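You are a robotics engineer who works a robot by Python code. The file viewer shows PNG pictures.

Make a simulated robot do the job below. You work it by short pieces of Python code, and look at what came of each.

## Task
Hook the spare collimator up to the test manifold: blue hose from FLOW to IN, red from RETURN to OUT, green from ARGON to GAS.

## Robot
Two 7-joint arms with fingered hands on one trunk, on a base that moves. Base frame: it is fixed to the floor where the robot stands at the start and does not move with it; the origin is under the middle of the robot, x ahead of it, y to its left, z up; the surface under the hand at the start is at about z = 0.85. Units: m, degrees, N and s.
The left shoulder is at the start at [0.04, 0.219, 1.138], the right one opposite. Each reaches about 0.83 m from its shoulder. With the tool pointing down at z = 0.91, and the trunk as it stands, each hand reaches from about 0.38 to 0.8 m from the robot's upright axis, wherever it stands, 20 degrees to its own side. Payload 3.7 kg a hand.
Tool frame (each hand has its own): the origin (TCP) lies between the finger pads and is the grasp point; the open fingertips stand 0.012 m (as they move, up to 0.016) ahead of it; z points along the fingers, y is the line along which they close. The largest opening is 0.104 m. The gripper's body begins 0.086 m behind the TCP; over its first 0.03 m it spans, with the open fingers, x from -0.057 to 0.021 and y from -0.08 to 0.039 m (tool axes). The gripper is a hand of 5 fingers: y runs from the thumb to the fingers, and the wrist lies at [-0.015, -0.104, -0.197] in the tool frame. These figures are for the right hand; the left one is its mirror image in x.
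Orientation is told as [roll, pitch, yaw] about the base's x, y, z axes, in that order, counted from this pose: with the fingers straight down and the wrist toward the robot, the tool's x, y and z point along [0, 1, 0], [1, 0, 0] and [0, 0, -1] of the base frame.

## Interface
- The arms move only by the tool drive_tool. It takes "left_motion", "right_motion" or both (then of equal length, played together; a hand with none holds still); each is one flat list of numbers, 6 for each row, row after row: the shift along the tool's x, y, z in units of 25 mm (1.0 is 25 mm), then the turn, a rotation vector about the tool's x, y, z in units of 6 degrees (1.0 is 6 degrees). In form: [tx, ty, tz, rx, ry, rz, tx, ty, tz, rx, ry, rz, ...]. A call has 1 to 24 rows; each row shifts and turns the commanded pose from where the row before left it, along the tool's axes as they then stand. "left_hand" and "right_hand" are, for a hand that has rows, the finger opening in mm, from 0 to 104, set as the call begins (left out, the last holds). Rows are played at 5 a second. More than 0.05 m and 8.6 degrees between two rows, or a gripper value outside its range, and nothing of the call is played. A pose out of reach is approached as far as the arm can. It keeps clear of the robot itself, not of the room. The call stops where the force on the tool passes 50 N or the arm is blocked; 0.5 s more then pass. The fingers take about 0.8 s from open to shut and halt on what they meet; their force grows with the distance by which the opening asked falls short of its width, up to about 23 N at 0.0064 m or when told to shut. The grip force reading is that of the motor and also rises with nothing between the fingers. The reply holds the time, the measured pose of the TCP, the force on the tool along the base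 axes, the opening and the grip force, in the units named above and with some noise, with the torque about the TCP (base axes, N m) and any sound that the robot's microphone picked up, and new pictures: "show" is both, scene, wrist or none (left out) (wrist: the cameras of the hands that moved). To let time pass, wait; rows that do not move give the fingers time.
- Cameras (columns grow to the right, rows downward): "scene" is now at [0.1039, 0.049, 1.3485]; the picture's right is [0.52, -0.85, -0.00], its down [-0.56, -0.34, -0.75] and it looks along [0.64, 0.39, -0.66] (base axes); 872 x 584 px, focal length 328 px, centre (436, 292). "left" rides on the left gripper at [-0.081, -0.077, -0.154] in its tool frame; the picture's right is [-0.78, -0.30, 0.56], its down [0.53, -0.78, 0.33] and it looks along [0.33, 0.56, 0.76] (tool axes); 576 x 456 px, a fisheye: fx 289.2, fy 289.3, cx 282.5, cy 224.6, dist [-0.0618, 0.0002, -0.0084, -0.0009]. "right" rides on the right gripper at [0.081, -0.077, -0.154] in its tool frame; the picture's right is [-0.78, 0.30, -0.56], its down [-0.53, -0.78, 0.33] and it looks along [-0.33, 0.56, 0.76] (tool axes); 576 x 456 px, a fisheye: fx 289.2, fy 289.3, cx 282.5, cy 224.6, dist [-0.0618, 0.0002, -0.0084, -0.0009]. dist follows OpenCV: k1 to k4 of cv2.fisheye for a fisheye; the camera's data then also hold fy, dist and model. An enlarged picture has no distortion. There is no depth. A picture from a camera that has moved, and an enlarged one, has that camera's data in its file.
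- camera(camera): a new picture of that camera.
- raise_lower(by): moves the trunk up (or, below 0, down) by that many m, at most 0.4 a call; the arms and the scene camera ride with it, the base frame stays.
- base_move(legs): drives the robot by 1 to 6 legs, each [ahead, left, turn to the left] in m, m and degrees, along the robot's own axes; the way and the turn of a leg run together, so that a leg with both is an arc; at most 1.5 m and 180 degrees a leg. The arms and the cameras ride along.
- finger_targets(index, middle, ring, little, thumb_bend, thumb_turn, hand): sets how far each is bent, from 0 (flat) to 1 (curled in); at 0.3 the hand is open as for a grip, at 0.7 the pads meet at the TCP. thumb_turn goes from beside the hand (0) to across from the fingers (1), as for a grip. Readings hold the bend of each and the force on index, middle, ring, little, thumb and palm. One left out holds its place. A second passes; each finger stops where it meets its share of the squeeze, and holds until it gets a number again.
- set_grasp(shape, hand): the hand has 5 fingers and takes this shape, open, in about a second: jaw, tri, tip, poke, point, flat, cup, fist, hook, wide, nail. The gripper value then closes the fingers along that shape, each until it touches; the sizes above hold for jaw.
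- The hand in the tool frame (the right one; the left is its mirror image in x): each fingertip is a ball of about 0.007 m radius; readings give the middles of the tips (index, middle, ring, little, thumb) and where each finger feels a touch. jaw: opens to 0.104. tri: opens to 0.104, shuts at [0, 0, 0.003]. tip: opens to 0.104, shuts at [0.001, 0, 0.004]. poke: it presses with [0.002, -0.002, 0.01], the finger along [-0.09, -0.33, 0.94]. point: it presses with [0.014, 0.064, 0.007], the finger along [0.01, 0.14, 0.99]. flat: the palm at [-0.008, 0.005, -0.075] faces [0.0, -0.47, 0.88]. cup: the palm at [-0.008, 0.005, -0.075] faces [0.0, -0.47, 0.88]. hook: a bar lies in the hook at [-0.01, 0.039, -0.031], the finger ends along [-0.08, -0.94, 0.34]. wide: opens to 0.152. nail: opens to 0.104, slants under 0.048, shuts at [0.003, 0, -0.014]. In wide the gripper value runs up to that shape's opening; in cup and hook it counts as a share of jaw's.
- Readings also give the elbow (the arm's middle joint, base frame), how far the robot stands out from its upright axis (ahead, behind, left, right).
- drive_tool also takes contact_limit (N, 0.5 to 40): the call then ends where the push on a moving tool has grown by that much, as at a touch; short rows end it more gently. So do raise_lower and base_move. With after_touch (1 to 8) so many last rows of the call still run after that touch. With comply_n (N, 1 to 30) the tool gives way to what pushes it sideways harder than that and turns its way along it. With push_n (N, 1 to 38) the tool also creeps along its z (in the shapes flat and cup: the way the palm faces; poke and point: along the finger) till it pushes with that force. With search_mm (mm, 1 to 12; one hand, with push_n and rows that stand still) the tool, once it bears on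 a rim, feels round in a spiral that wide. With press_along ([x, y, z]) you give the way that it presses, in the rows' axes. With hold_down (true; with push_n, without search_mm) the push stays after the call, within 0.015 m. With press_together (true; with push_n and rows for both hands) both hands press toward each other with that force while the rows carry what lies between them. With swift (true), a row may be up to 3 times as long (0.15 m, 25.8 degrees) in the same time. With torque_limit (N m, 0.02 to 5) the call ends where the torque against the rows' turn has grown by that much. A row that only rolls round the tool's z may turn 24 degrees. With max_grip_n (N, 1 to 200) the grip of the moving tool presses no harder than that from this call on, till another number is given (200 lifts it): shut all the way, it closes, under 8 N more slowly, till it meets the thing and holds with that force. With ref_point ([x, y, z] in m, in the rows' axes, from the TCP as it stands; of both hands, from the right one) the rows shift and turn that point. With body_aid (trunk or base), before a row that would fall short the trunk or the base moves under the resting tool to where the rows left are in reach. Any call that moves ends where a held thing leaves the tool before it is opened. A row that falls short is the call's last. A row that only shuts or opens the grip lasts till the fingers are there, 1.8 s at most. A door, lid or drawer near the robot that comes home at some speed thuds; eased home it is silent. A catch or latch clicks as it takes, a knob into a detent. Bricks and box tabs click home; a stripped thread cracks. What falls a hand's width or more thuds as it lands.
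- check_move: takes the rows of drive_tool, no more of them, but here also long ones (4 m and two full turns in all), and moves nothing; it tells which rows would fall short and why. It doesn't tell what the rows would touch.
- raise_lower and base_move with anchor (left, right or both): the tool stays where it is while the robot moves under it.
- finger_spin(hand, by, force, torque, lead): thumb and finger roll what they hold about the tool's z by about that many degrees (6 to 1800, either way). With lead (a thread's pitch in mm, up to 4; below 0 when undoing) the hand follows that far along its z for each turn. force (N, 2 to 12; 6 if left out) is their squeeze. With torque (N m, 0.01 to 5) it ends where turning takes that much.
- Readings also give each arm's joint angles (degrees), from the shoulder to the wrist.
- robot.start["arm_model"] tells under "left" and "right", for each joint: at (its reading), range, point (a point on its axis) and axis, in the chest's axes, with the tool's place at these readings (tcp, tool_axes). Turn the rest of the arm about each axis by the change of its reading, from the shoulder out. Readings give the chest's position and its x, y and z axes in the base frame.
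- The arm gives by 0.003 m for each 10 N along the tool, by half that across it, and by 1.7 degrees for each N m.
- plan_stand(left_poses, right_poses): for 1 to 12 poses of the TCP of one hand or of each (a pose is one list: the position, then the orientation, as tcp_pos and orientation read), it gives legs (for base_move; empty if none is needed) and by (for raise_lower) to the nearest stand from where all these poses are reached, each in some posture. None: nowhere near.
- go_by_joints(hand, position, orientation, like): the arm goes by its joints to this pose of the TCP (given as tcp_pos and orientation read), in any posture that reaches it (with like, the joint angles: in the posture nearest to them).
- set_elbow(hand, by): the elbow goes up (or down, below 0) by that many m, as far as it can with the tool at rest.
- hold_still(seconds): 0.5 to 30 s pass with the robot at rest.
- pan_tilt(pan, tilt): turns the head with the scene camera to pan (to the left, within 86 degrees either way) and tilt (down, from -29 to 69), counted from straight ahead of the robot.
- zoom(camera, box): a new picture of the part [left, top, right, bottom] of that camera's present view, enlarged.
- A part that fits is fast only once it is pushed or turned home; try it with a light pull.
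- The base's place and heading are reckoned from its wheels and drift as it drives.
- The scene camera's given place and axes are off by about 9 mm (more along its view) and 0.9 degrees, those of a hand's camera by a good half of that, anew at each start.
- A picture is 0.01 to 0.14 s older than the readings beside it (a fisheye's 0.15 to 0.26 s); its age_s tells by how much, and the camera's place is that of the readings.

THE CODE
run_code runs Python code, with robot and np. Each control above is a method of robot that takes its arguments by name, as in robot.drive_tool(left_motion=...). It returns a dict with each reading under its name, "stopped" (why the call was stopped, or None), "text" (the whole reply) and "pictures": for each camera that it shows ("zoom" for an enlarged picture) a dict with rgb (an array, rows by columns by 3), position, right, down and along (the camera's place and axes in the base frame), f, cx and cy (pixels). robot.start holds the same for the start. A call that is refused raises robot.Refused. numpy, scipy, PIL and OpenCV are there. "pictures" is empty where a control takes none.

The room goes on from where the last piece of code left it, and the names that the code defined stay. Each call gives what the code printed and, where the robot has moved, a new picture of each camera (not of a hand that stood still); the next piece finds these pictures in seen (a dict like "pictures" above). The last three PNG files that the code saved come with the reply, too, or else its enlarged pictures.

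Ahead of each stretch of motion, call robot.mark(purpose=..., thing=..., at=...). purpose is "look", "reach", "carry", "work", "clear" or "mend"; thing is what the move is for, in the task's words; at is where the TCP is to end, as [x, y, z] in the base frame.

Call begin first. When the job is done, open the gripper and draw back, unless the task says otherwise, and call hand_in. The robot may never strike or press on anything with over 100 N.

Request:
begin()

```text
The code runs in /workdir/runs/start0.
time_s: 0.0
left_tcp_pos: [0.5599, 0.2214, 1.1187]
left_orientation: [0.0, 0.0, 0.0]
left_wrist_force: [-0.2, -0.2, 0.3]
left_wrist_torque: [-0.02, 0.01, 0.01]
left_grip_width: 0.1036
left_gripper_force: 0.1
left_shape: jaw
left_bend: [0.3, 0.3, 0.3, 0.3, 0.3, 0.97]
left_finger forces: [0.0, 0.0, 0.1, 0.0, 0.0, 0.0]
left_fingertips: [[-0.006, 0.0582, 0.0032], [0.011, 0.0594, 0.0046], [0.028, 0.061, 0.0003], [0.0426, 0.0566, -0.0192], [0.0009, -0.0583, 0.0019]]
left_joint angles: [86.6, 38.9, -49.5, 92.8, 59.5, -102.0, 39.5]
left_elbow: [0.2988, 0.4056, 1.1358]
right_tcp_pos: [0.5615, -0.1828, 1.1831]
right_orientation: [0.0, 0.0, 0.0]
right_wrist_force: [-0.7, -0.4, -0.5]
right_wrist_torque: [0.01, 0.02, 0.01]
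right_grip_width: 0.1036
right_gripper_force: 0.1
right_shape: jaw
right_bend: [0.3, 0.3, 0.3, 0.3, 0.3, 0.97]
right_finger forces: [0.1, 0.0, 0.0, 0.0, 0.0, 0.1]
right_fingertips: [[0.0058, 0.0584, 0.0025], [-0.0116, 0.0589, 0.0035], [-0.0275, 0.0587, -0.0002], [-0.0427, 0.0575, -0.0188], [-0.0003, -0.0594, 0.0019]]
right_joint angles: [112.5, 36.9, -77.5, 84.2, -102.0, 92.3, -134.2]
right_elbow: [0.2858, -0.394, 1.2471]
trunk travel left (down, up): [-0.375, 0.096]
robot x, y, heading: [0.0017, 0.0019, -0.1]
stands out: [0.637, 0.359, 0.486, 0.467]
chest position: [0.0021, 0.0005, 1.1377]
chest axes: [[1.0, 0.0, -0.0027], [0.0, 1.0, -0.0002], [0.0027, 0.0002, 1.0]]
head pan, tilt: [31.3, 41.0]
at 0 s; pictures: scene, right, left
```

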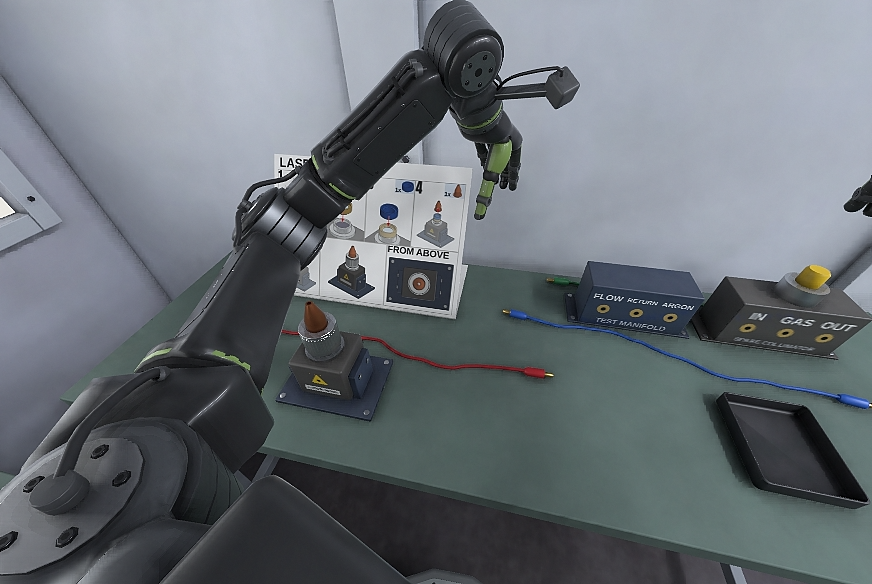

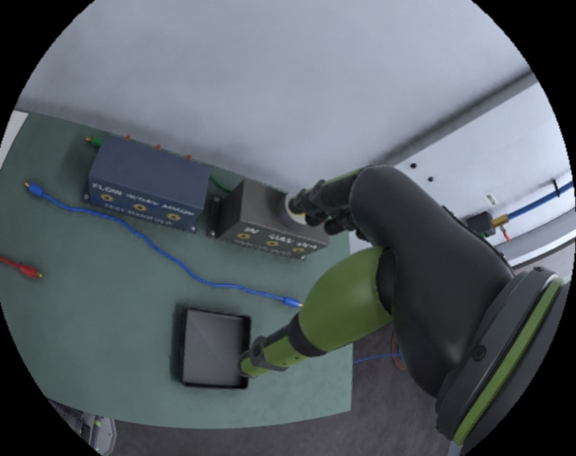

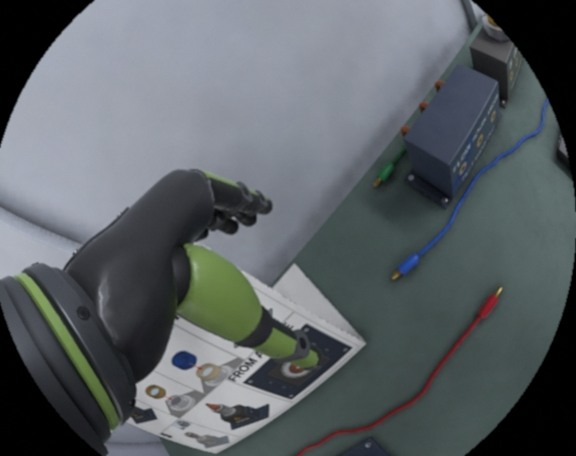

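```python
import json
s=robot.start
for k,v in s.items():
    if k not in('pictures','text'): print(k, v)
for k,v in s['pictures'].items():
    print(k,{a:(b if a!='rgb' else b.shape) for a,b in v.items()})
print([m for m in dir(robot) if not m.startswith('_')])
r=robot.zoom(camera='scene',box=[530,230,872,430])
print(r['text'])
r2=robot.zoom(camera='right',box=[0,100,360,340])
r3=robot.zoom(camera='left',box=[340,0,576,320])
```

```text
stopped None
time_s 0.0
left_tcp_pos [0.5599, 0.2214, 1.1187]
left_orientation [0.0, 0.0, 0.0]
left_wrist_force [-0.2, -0.2, 0.3]
left_wrist_torque [-0.02, 0.01, 0.01]
left_grip_width 0.1036
left_gripper_force 0.1
left_shape jaw
left_bend [0.3, 0.3, 0.3, 0.3, 0.3, 0.97]
left_finger forces [0.0, 0.0, 0.1, 0.0, 0.0, 0.0]
left_fingertips [[-0.006, 0.0582, 0.0032], [0.011, 0.0594, 0.0046], [0.028, 0.061, 0.0003], [0.0426, 0.0566, -0.0192], [0.0009, -0.0583, 0.0019]]
left_joint angles [86.6, 38.9, -49.5, 92.8, 59.5, -102.0, 39.5]
left_elbow [0.2988, 0.4056, 1.1358]
right_tcp_pos [0.5615, -0.1828, 1.1831]
right_orientation [0.0, 0.0, 0.0]
right_wrist_force [-0.7, -0.4, -0.5]
right_wrist_torque [0.01, 0.02, 0.01]
right_grip_width 0.1036
right_gripper_force 0.1
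right_shape jaw
right_bend [0.3, 0.3, 0.3, 0.3, 0.3, 0.97]
right_finger forces [0.1, 0.0, 0.0, 0.0, 0.0, 0.1]
right_fingertips [[0.0058, 0.0584, 0.0025], [-0.0116, 0.0589, 0.0035], [-0.0275, 0.0587, -0.0002], [-0.0427, 0.0575, -0.0188], [-0.0003, -0.0594, 0.0019]]
right_joint angles [112.5, 36.9, -77.5, 84.2, -102.0, 92.3, -134.2]
right_elbow [0.2858, -0.394, 1.2471]
trunk travel left (down, up) [-0.375, 0.096]
robot x, y, heading [0.0017, 0.0019, -0.1]
stands out [0.637, 0.359, 0.486, 0.467]
chest position [0.0021, 0.0005, 1.1377]
chest axes [[1.0, 0.0, -0.0027], [0.0, 1.0, -0.0002], [0.0027, 0.0002, 1.0]]
head pan, tilt [31.3, 41.0]
arm_model {'left': {'at': [86.58, 38.87, -49.48, 92.81, 59.52, -102.04, 39.49], 'range': [[-66.0, 170.0], [-23.0, 147.0], [-147.0, 147.0], [2.0, 144.0], [-164.0, 164.0], [-115.0, 115.0], [-172.0, 172.0]], 'point': [[0.037, 0.1504, 0.0007], [0.037, 0.2189, 0.0007], [0.1109, 0.2787, -0.0035], [0.2938, 0.4062, -0.0009], [0.3543, 0.3598, 0.0572], [0.4488, 0.236, 0.1812], [0.4821, 0.236, 0.1374]], 'axis': [[0.0, -1.0, -0.0002], [0.057, -0.0002, 0.9984], [-0.7773, -0.6275, 0.0443], [0.3637, -0.5057, -0.7823], [-0.4746, 0.6221, -0.6227], [-0.5063, -0.7716, -0.385], [-0.6052, -0.0001, 0.7961]], 'slides': [False, False, False, False, False, False, False], 'tcp': [0.5541, 0.221, -0.0156], 'tool_axes': [[0.0, 1.0, 0.0002], [1.0, 0.0, 0.0043], [0.0043, 0.0002, -1.0]]}, 'right': {'at': [112.47, 36.85, -77.53, 84.21, -101.97, 92.28, -134.15], 'range': [[-66.0, 170.0], [-23.0, 147.0], [-147.0, 147.0], [2.0, 144.0], [-164.0, 164.0], [-115.0, 115.0], [-172.0, 172.0]], 'point': [[0.037, -0.1508, 0.0007], [0.037, -0.2193, 0.0007], [0.1073, -0.2764, 0.0299], [0.2804, -0.394, 0.1067], [0.3438, -0.3403, 0.1545], [0.4493, -0.1976, 0.2448], [0.4826, -0.1976, 0.201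]], 'axis': [[0.0, -1.0, -0.0002], [0.3846, 0.0002, -0.9231], [0.7386, -0.5998, 0.3076], [-0.4951, -0.1729, 0.8515], [0.5297, 0.7168, 0.4535], [-0.571, 0.6967, -0.4342], [0.6056, 0.0005, -0.7957]], 'slides': [False, False, False, False, False, False, False], 'tcp': [0.5547, -0.1825, 0.0481], 'tool_axes': [[-0.0002, 1.0, 0.0005], [1.0, 0.0002, 0.0048], [0.0048, 0.0005, -1.0]]}}
scene {'position': array([0.1039, 0.049 , 1.3485]), 'right': array([ 0.5189, -0.8548, -0.0012]), 'down': array([-0.5629, -0.3406, -0.7531]), 'along': array([ 0.6433,  0.3915, -0.6579]), 'f': 328.0, 'cx': 436.0, 'cy': 292.0, 'age_s': 0.049, 'rgb': (584, 872, 3)}
right {'position': array([ 0.4844, -0.1009,  1.3367]), 'right': array([ 0.2962, -0.7772,  0.5552]), 'down': array([-0.7773, -0.5339, -0.3327]), 'along': array([ 0.555 , -0.3331, -0.7623]), 'f': 289.2, 'cx': 282.5, 'cy': 224.6, 'fy': 289.3, 'dist': array([-0.0618,  0.0002, -0.0084, -0.0009]), 'model': 'fisheye', 'age_s': 0.22, 'rgb': (456, 576, 3)}
left {'position': array([0.4843, 0.1407, 1.2723]), 'right': array([-0.2966, -0.7757, -0.557 ]), 'down': array([-0.7772,  0.5351, -0.3312]), 'along': array([ 0.555 ,  0.3347, -0.7616]), 'f': 289.2, 'cx': 282.5, 'cy': 224.6, 'fy': 289.3, 'dist': array([-0.0618,  0.0002, -0.0084, -0.0009]), 'model': 'fisheye', 'age_s': 0.238, 'rgb': (456, 576, 3)}
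['Refused', 'start']
2.55 times; it has an f, cx and cy of its own
at 0 s; pictures: 002_zoom.png, 003_zoom.png, 004_zoom.png
```

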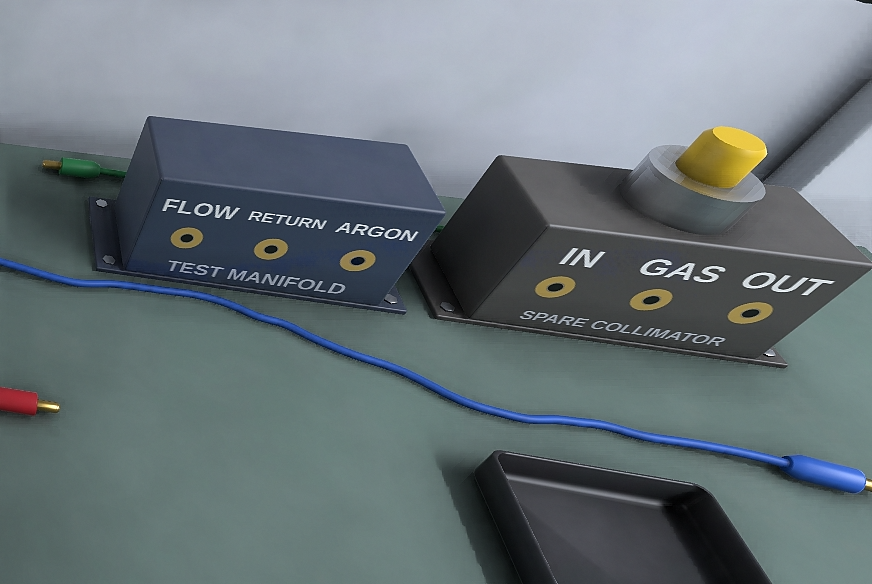

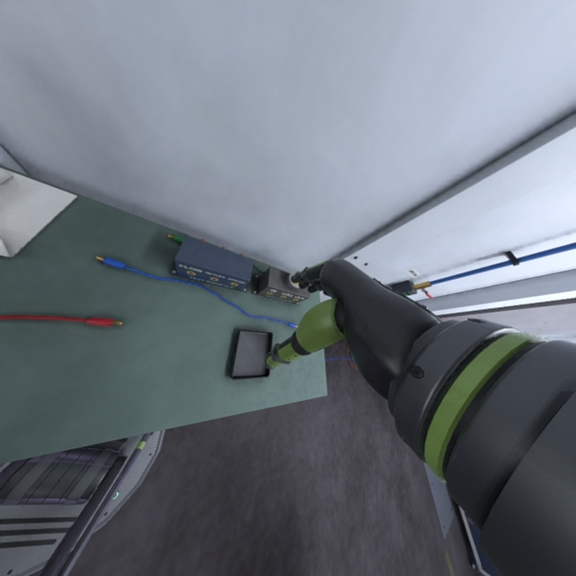

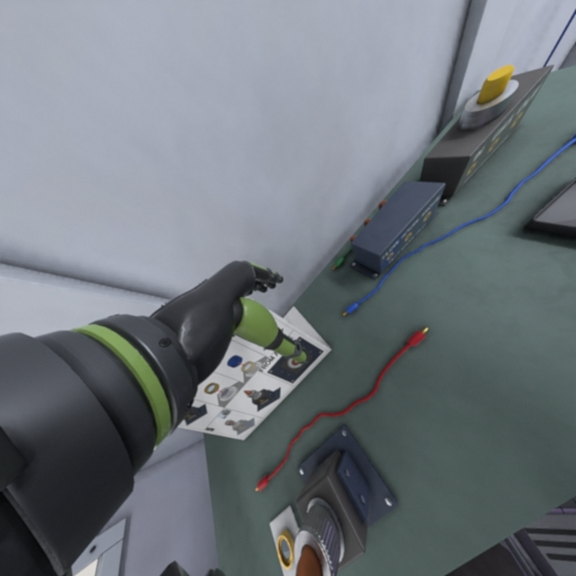

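```python
import cv2
from PIL import Image
from scipy.spatial.transform import Rotation as Rot
np.set_printoptions(precision=4,suppress=True,linewidth=150)
P0=dict(robot.start['pictures'])
def ray(p,u,v):
    if p.get('model')=='fisheye':
        K=np.array([[p['f'],0,p['cx']],[0,p['fy'],p['cy']],[0,0,1]])
        xd=(u-p['cx'])/p['f'];yd=(v-p['cy'])/p['fy'];td=np.hypot(xd,yd);th=td;k=p['dist']
        for _ in range(20):
            f=th*(1+k[0]*th**2+k[1]*th**4+k[2]*th**6+k[3]*th**8)-td
            df=1+3*k[0]*th**2+5*k[1]*th**4+7*k[2]*th**6+9*k[3]*th**8
            th-=f/df
        c=np.array([np.sin(th)*xd/max(td,1e-9),np.sin(th)*yd/max(td,1e-9),np.cos(th)])
    else:
        c=np.array([(u-p['cx'])/p['f'],(v-p['cy'])/p.get('fy',p['f']),1.])
    d=c[0]*np.array(p['right'])+c[1]*np.array(p['down'])+c[2]*np.array(p['along'])
    return np.array(p['position'],float),d/np.linalg.norm(d)
def onz(p,u,v,z):
    o,d=ray(p,u,v);return o+d*(z-o[2])/d[2]
def proj(p,X):
    d=np.array(X)-p['position'];c=np.array([d@p['right'],d@p['down'],d@p['along']])
    if p.get('model')=='fisheye':
        r=np.hypot(c[0],c[1]);th=np.arctan2(r,c[2]);k=p['dist']
        td=th*(1+k[0]*th**2+k[1]*th**4+k[2]*th**6+k[3]*th**8)
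        return np.array([p['cx']+p['f']*td*c[0]/r,p['cy']+p['fy']*td*c[1]/r])
    return np.array([p['cx']+p['f']*c[0]/c[2],p['cy']+p.get('fy',p['f'])*c[1]/c[2]])
def tri(obs):
    A=np.zeros((3,3));b=np.zeros(3);R=[ray(*o) for o in obs]
    for o,d in R:
        M=np.eye(3)-np.outer(d,d);A+=M;b+=M@o
    X=np.linalg.solve(A,b)
    return X,[round(float(np.linalg.norm(np.cross(X-o,d))),4) for o,d in R]
def zoom(cam,box):
    return robot.zoom(camera=cam,box=[int(b) for b in box])['pictures']['zoom']
def save(p,name,box=None,sc=1):
    im=Image.fromarray(p['rgb'] if isinstance(p,dict) else p)
    if box: im=im.crop(box)
    if sc!=1: im=im.resize((int(im.width*sc),int(im.height*sc)),Image.BICUBIC)
    im.save(name)
Z0s=r['pictures']['zoom']
Z0red=zoom('scene',[270,280,570,430])
Z0blue=zoom('scene',[480,260,630,360])
robot.mark(purpose='look',thing='test manifold and spare collimator',at=[0.5615,-0.1828,1.1831])
r=robot.pan_tilt(pan=-8,tilt=42)
S1=r['pictures']['scene']
print(r['text'])
```

```text
time_s: 1.5
left_tcp_pos: [0.5603, 0.221, 1.1185]
left_orientation: [0.0, 0.0, 0.0]
left_wrist_force: [0.7, 0.6, -0.5]
left_wrist_torque: [-0.01, -0.02, -0.01]
left_grip_width: 0.1036
left_gripper_force: 0.1
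left_shape: jaw
left_bend: [0.3, 0.3, 0.3, 0.3, 0.3, 0.97]
left_finger forces: [0.0, 0.0, 0.0, 0.0, 0.0, 0.0]
left_fingertips: [[-0.006, 0.0582, 0.0032], [0.011, 0.0594, 0.0046], [0.028, 0.061, 0.0003], [0.0426, 0.0566, -0.0192], [0.0009, -0.0583, 0.0019]]
left_joint angles: [86.6, 38.8, -49.5, 92.7, 59.5, -102.0, 39.5]
left_elbow: [0.2988, 0.4056, 1.1358]
right_tcp_pos: [0.5617, -0.1828, 1.183]
right_orientation: [0.0, 0.1, 0.0]
right_wrist_force: [0.3, -0.5, -0.8]
right_wrist_torque: [0.0, 0.01, -0.04]
right_grip_width: 0.1036
right_gripper_force: 0.0
right_shape: jaw
right_bend: [0.3, 0.3, 0.3, 0.3, 0.3, 0.97]
right_finger forces: [0.1, 0.1, 0.1, 0.1, 0.0, 0.0]
right_fingertips: [[0.0058, 0.0584, 0.0025], [-0.0116, 0.0589, 0.0035], [-0.0275, 0.0587, -0.0002], [-0.0427, 0.0575, -0.0188], [-0.0003, -0.0594, 0.0019]]
right_joint angles: [112.5, 36.8, -77.5, 84.1, -102.0, 92.3, -134.2]
right_elbow: [0.2869, -0.3909, 1.2438]
trunk travel left (down, up): [-0.375, 0.096]
robot x, y, heading: [0.0017, 0.0019, -0.1]
stands out: [0.637, 0.359, 0.486, 0.466]
chest position: [0.0021, 0.0005, 1.1377]
chest axes: [[1.0, 0.0, -0.0027], [0.0, 1.0, -0.0001], [0.0027, 0.0001, 1.0]]
head pan, tilt: [-8.0, 42.0]
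at 1 s; pictures: scene, 005_zoom.png, 006_zoom.png
```

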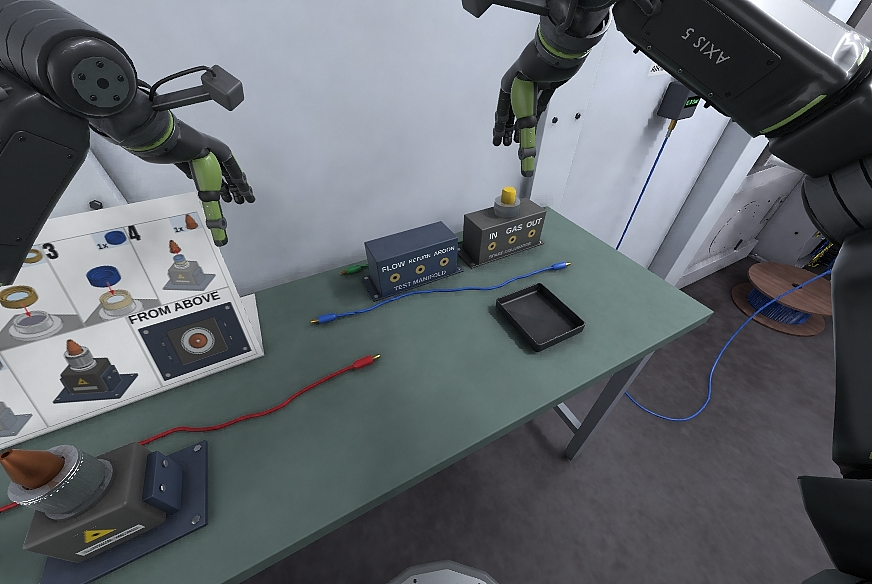

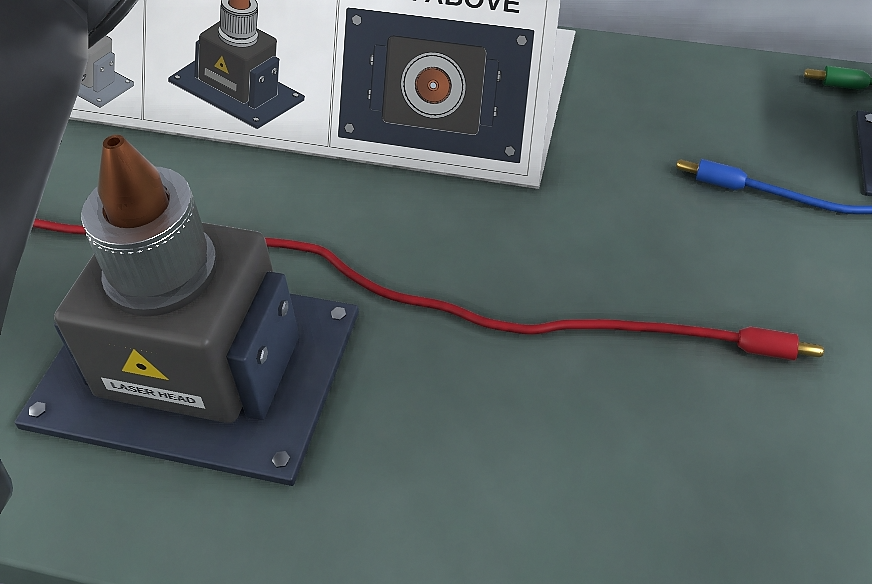

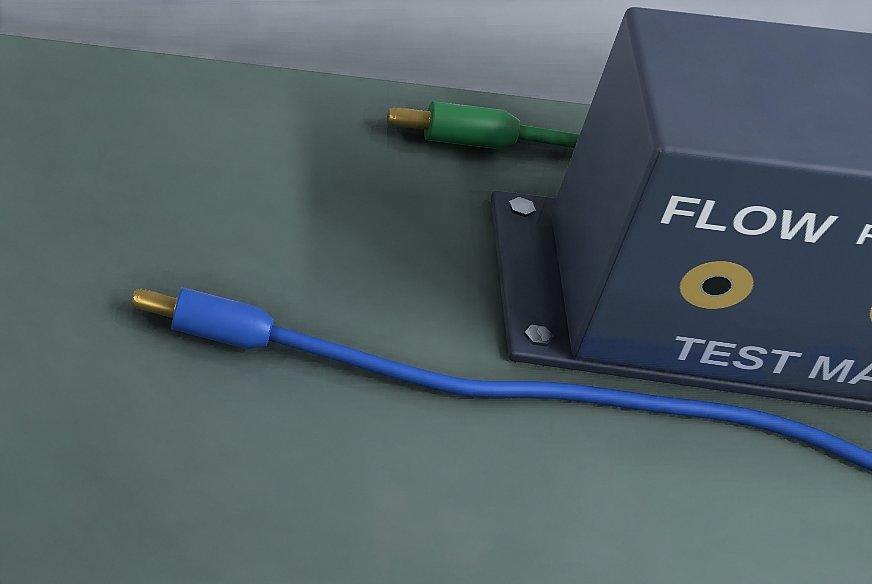

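```python
Z1a=zoom('scene',[330,200,480,310])
Z1b=zoom('scene',[440,175,590,285])
Z1c=zoom('scene',[290,280,440,380])
for z in (S1,Z1a,Z1b,Z1c): print({a:b for a,b in z.items() if a!='rgb'})
```

```text
{'position': array([ 0.1158, -0.0128,  1.347 ]), 'right': array([-0.1396, -0.9902,  0.0005]), 'down': array([-0.6641,  0.0932, -0.7419]), 'along': array([ 0.7345, -0.1039, -0.6706]), 'f': 328.0, 'cx': 436.0, 'cy': 292.0, 'age_s': 0.039}
{'position': array([ 0.1158, -0.0128,  1.347 ]), 'right': array([-0.1396, -0.9902,  0.0005]), 'down': array([-0.6641,  0.0932, -0.7419]), 'along': array([ 0.7345, -0.1039, -0.6706]), 'f': 1741.2, 'cx': 600.6, 'cy': 488.4, 'age_s': 0.039}
{'position': array([ 0.1158, -0.0128,  1.347 ]), 'right': array([-0.1396, -0.9902,  0.0005]), 'down': array([-0.6641,  0.0932, -0.7419]), 'along': array([ 0.7345, -0.1039, -0.6706]), 'f': 1741.2, 'cx': 16.6, 'cy': 621.2, 'age_s': 0.039}
{'position': array([ 0.1158, -0.0128,  1.347 ]), 'right': array([-0.1396, -0.9902,  0.0005]), 'down': array([-0.6641,  0.0932, -0.7419]), 'along': array([ 0.7345, -0.1039, -0.6706]), 'f': 1906.6, 'cx': 848.7, 'cy': 71.1, 'age_s': 0.039}
at 1 s; pictures: 009_zoom.png, 010_zoom.png, 011_zoom.png
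```

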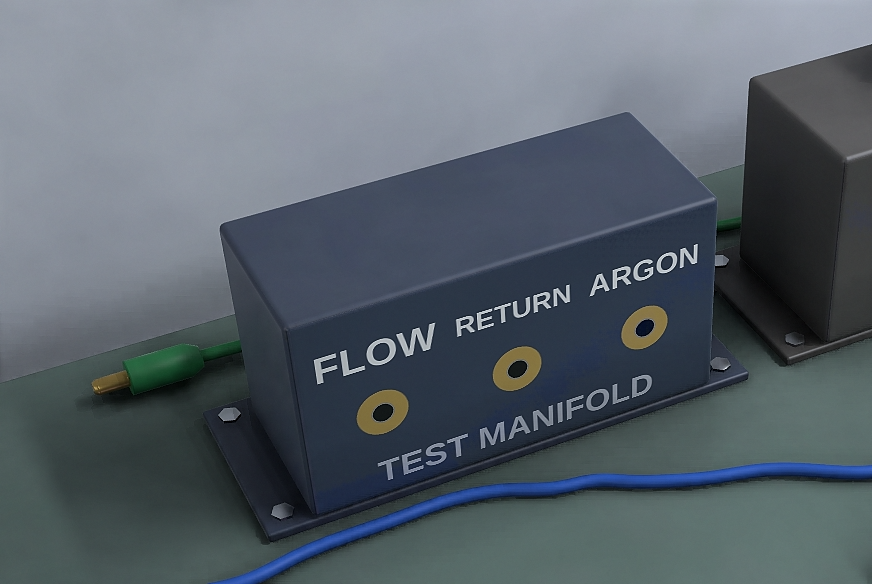

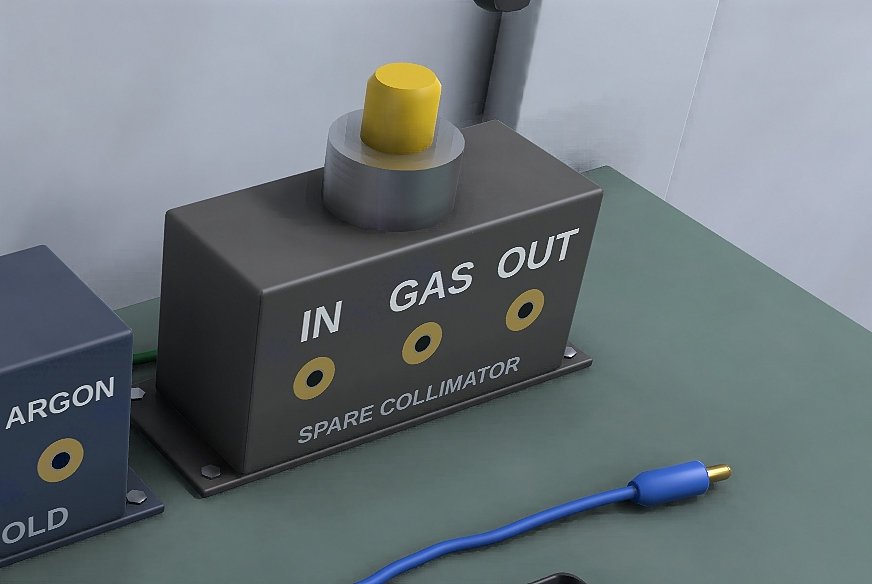

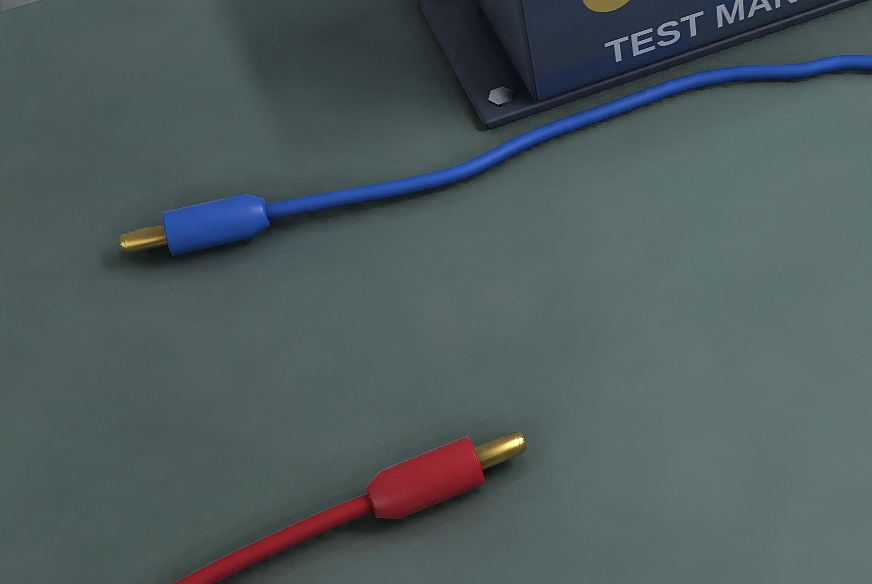

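```python
R1a=zoom('right',[70,120,220,240])
R1b=zoom('right',[195,160,345,280])
L1a=zoom('left',[360,60,520,220])
for z in (R1a,R1b,L1a): print({a:b for a,b in z.items() if a!='rgb'})
```

```text
{'position': array([ 0.4848, -0.1008,  1.3367]), 'right': array([ 0.2967, -0.7771,  0.555 ]), 'down': array([-0.7777, -0.5339, -0.3318]), 'along': array([ 0.5542, -0.3332, -0.7628]), 'f': 698.3, 'cx': 729.7, 'cy': 443.3, 'age_s': 0.21}
{'position': array([ 0.4848, -0.1008,  1.3367]), 'right': array([ 0.2967, -0.7771,  0.555 ]), 'down': array([-0.7777, -0.5339, -0.3318]), 'along': array([ 0.5542, -0.3332, -0.7628]), 'f': 1056.0, 'cx': 338.5, 'cy': 306.3, 'age_s': 0.21}
{'position': array([0.4848, 0.1404, 1.2722]), 'right': array([-0.2972, -0.7757, -0.5567]), 'down': array([-0.7775,  0.5351, -0.3305]), 'along': array([ 0.5543,  0.3346, -0.7621]), 'f': 431.1, 'cx': -119.1, 'cy': 532.0, 'age_s': 0.228}
at 1 s; pictures: 012_zoom.png, 013_zoom.png, 014_zoom.png
```

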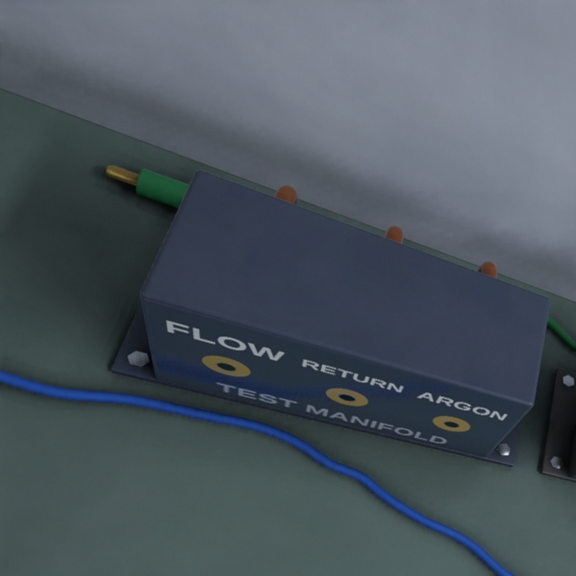

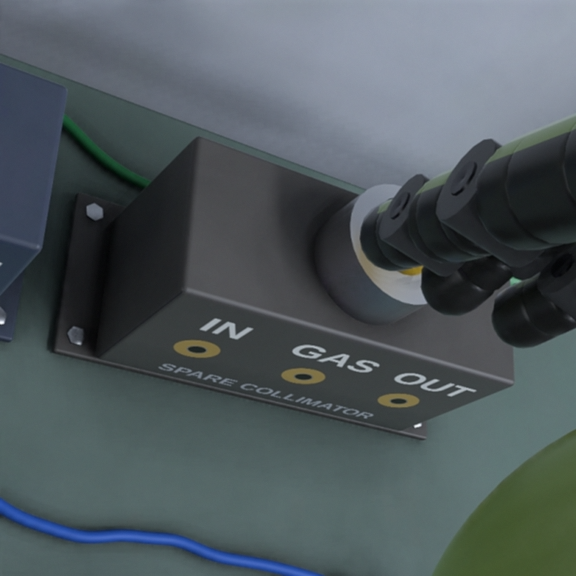

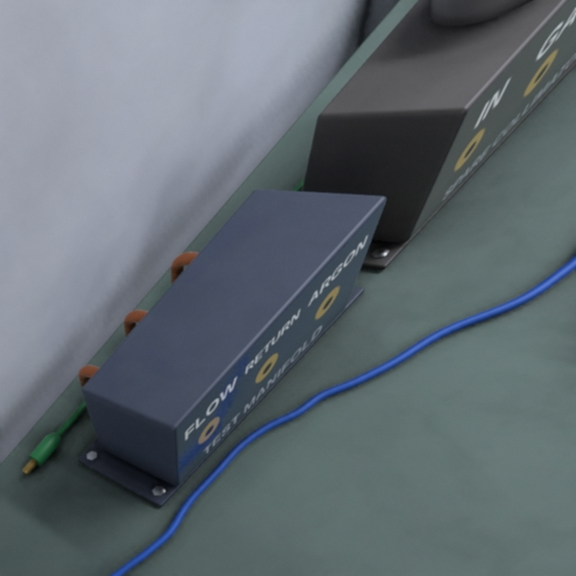

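```python
obs={
'FLOW':[(Z0s,186,238),(Z1a,383,412),(R1a,227,366),(L1a,208,431)],
'RETURN':[(Z0s,270,249),(Z1a,517,368),(R1a,347,397),(L1a,266,368)],
'ARGON':[(Z0s,358,260),(Z1a,645,327),(R1a,451,424),(L1a,327,305)],
'IN':[(Z0s,555,287),(Z1b,314,378),(R1b,197,349),(L1a,470,150)],
'GAS':[(Z0s,651,300),(Z1b,422,343),(R1b,303,376),(L1a,541,73)],
'OUT':[(Z0s,750,313),(Z1b,525,310),(R1b,398,401)],
'gtip':[(Z0s,42,164),(Z1a,92,388),(R1a,107,171),(L1a,25,472)],
'm_boltFL':[(Z0s,108,259),(Z1a,282,511),(R1a,138,358),(L1a,159,491)],
'm_boltBL':[(Z0s,101,203),(Z1a,230,414),(L1a,92,455)],
'm_boltFR':[(Z0s,391,297),(Z1a,721,364),(R1a,504,450)],
'c_boltFL':[(Z0s,447,307),(Z1b,210,471),(R1b,76,335),(L1a,380,253)],
'm_topFL':[(Z0s,161,178),(Z1a,286,330),(R1a,141,293),(L1a,177,427)],
'm_topBL':[(Z0s,149,117),(Z1a,221,226),(R1a,200,171),(L1a,82,390)],
'm_topFR':[(Z0s,444,212),(Z1a,716,197),(R1a,534,403),(L1a,386,197)],
'm_topBR':[(Z0s,407,144),(Z1a,628,112),(R1a,549,298),(L1a,254,191)],
'c_topFL':[(Z0s,549,226),(Z1b,262,291),(R1b,186,290),(L1a,466,109)],
'c_topBL':[(Z0s,501,156),(Z1b,166,211),(R1b,198,138),(L1a,319,114)],
'c_topFR':[(Z1b,603,190),(R1b,514,382),(Z0s,872,265)],
'btipL':[(Z0blue,133,297),(Z1c,120,243),(P0['right'],25,184),(P0['left'],392,278)],
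'rtipR':[(Z0red,824,351),(Z1c,525,441),(P0['right'],43,276),(P0['left'],501,288)],
}
T={}
for k,o in obs.items():
    T[k],e=tri(o);print(k,T[k],e)
```

```text
FLOW [0.6523 0.008  0.9081] [0.0049, 0.01, 0.0047, 0.0074]
RETURN [ 0.6723 -0.0478  0.9077] [0.0053, 0.0095, 0.0052, 0.007]
ARGON [ 0.6916 -0.1038  0.9076] [0.0061, 0.0094, 0.0051, 0.0079]
IN [ 0.7354 -0.226   0.9065] [0.0065, 0.0081, 0.006, 0.0072]
GAS [ 0.7555 -0.2825  0.9064] [0.0066, 0.0078, 0.0063, 0.0072]
OUT [ 0.7591 -0.331   0.9216] [0.0073, 0.0056, 0.0018]
gtip [0.7338 0.1339 0.8712] [0.0042, 0.01, 0.0039, 0.0069]
m_boltFL [0.6459 0.0528 0.8677] [0.0049, 0.0103, 0.0044, 0.0072]
m_boltBL [0.7205 0.0748 0.8601] [0.0054, 0.0091, 0.0069]
m_boltFR [ 0.7045 -0.1423  0.8785] [0.0079, 0.0068, 0.0013]
c_boltFL [ 0.7297 -0.18    0.8643] [0.006, 0.0089, 0.0059, 0.0075]
m_topFL [0.641  0.0393 0.9619] [0.0046, 0.0096, 0.0039, 0.0053]
m_topBL [0.714  0.0643 0.961 ] [0.0042, 0.0093, 0.0035, 0.0066]
m_topFR [ 0.7064 -0.1355  0.9587] [0.0062, 0.0083, 0.0042, 0.006]
m_topBR [ 0.7787 -0.1102  0.959 ] [0.0062, 0.0085, 0.0044, 0.0066]
c_topFL [ 0.7272 -0.1958  0.9583] [0.006, 0.0077, 0.0054, 0.0064]
c_topBL [ 0.8    -0.1703  0.9585] [0.0056, 0.0071, 0.0055, 0.0059]
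c_topFR [ 0.7738 -0.3624  0.9715] [0.0055, 0.002, 0.0074]
btipL [0.5871 0.1804 0.8716] [0.0037, 0.0102, 0.0056, 0.0082]
rtipR [0.4865 0.0457 0.8679] [0.0051, 0.0101, 0.0053, 0.0083]
at 1 s; pictures: none, as the robot has not moved
```

```python
R0=np.array([[0,1,0],[1,0,0],[0,0,-1.]]).T
def Rof(rpy): return Rot.from_euler('xyz',rpy,degrees=True).as_matrix()@R0
def rpyof(R): return Rot.from_matrix(R@R0.T).as_euler('xyz',degrees=True)
def cam(c): return robot.camera(camera=c)['pictures'][c]
def zoomat(c,full,X,w):
    u,v=proj(full,X);H,W=full['rgb'].shape[:2]
    h=w*(H/W if c=='scene' else 1)
    l=int(np.clip(u-w/2,0,W-w));t=int(np.clip(v-h/2,0,H-h))
    z=zoom(c,[l,t,l+w,t+h]);z['cam']=c;return z
def sheet(ps,name,cols=3,w=576):
    ims=[Image.fromarray(p['rgb'] if isinstance(p,dict) else p) for p in ps]
    W=max(i.width for i in ims);H=max(i.height for i in ims)
    S=Image.new('RGB',(W*cols,H*((len(ims)+cols-1)//cols)))
    for k,i in enumerate(ims): S.paste(i,((k%cols)*W,(k//cols)*H))
    S.save(name)
rr=robot.camera(camera='right');print(rr.keys())
RC=rr['pictures']['right'];LC=cam('left');SC=cam('scene')
st=robot.start
tipsL=np.array(st['left_tcp_pos'])+np.array(st['left_fingertips'])@Rof([0,0,0]).T
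tipsR=np.array(st['right_tcp_pos'])+np.array(st['right_fingertips'])@Rof([0,0,0]).T
def marks(p,Xs,rad=None):
    im=p['rgb'].copy()
    for X in Xs:
        u,v=proj(p,X)
        if rad:
            rp=rad*p['f']/((np.array(X)-p['position'])@p['along'])
            cv2.circle(im,(int(u*16),int(v*16)),int(rp*16),(255,0,0),1,cv2.LINE_AA,4)
        cv2.drawMarker(im,(int(round(u)),int(round(v))),(255,255,0),cv2.MARKER_CROSS,7,1)
    return im
zSL=zoomat('scene',SC,tipsL.mean(0)+[0,0,0.03],200);zSR=zoomat('scene',SC,tipsR.mean(0)+[0,0,0.03],200)
sheet([marks(zSL,tipsL,0.007),marks(zSR,tipsR,0.007)],'a.png',2)
zRi=zoomat('right',RC,tipsR[0],96);zRt=zoomat('right',RC,tipsR[4],96)
zLi=zoomat('left',LC,tipsL[0],96);zLt=zoomat('left',LC,tipsL[4],96)
sheet([marks(zRi,tipsR,0.007),marks(zRt,tipsR,0.007),marks(zLi,tipsL,0.007),marks(zLt,tipsL,0.007)],'b.png',2)
```

```text
dict_keys(['stopped', 'text', 'taken', 'pictures'])
at 1 s; pictures: a.png, b.png
```

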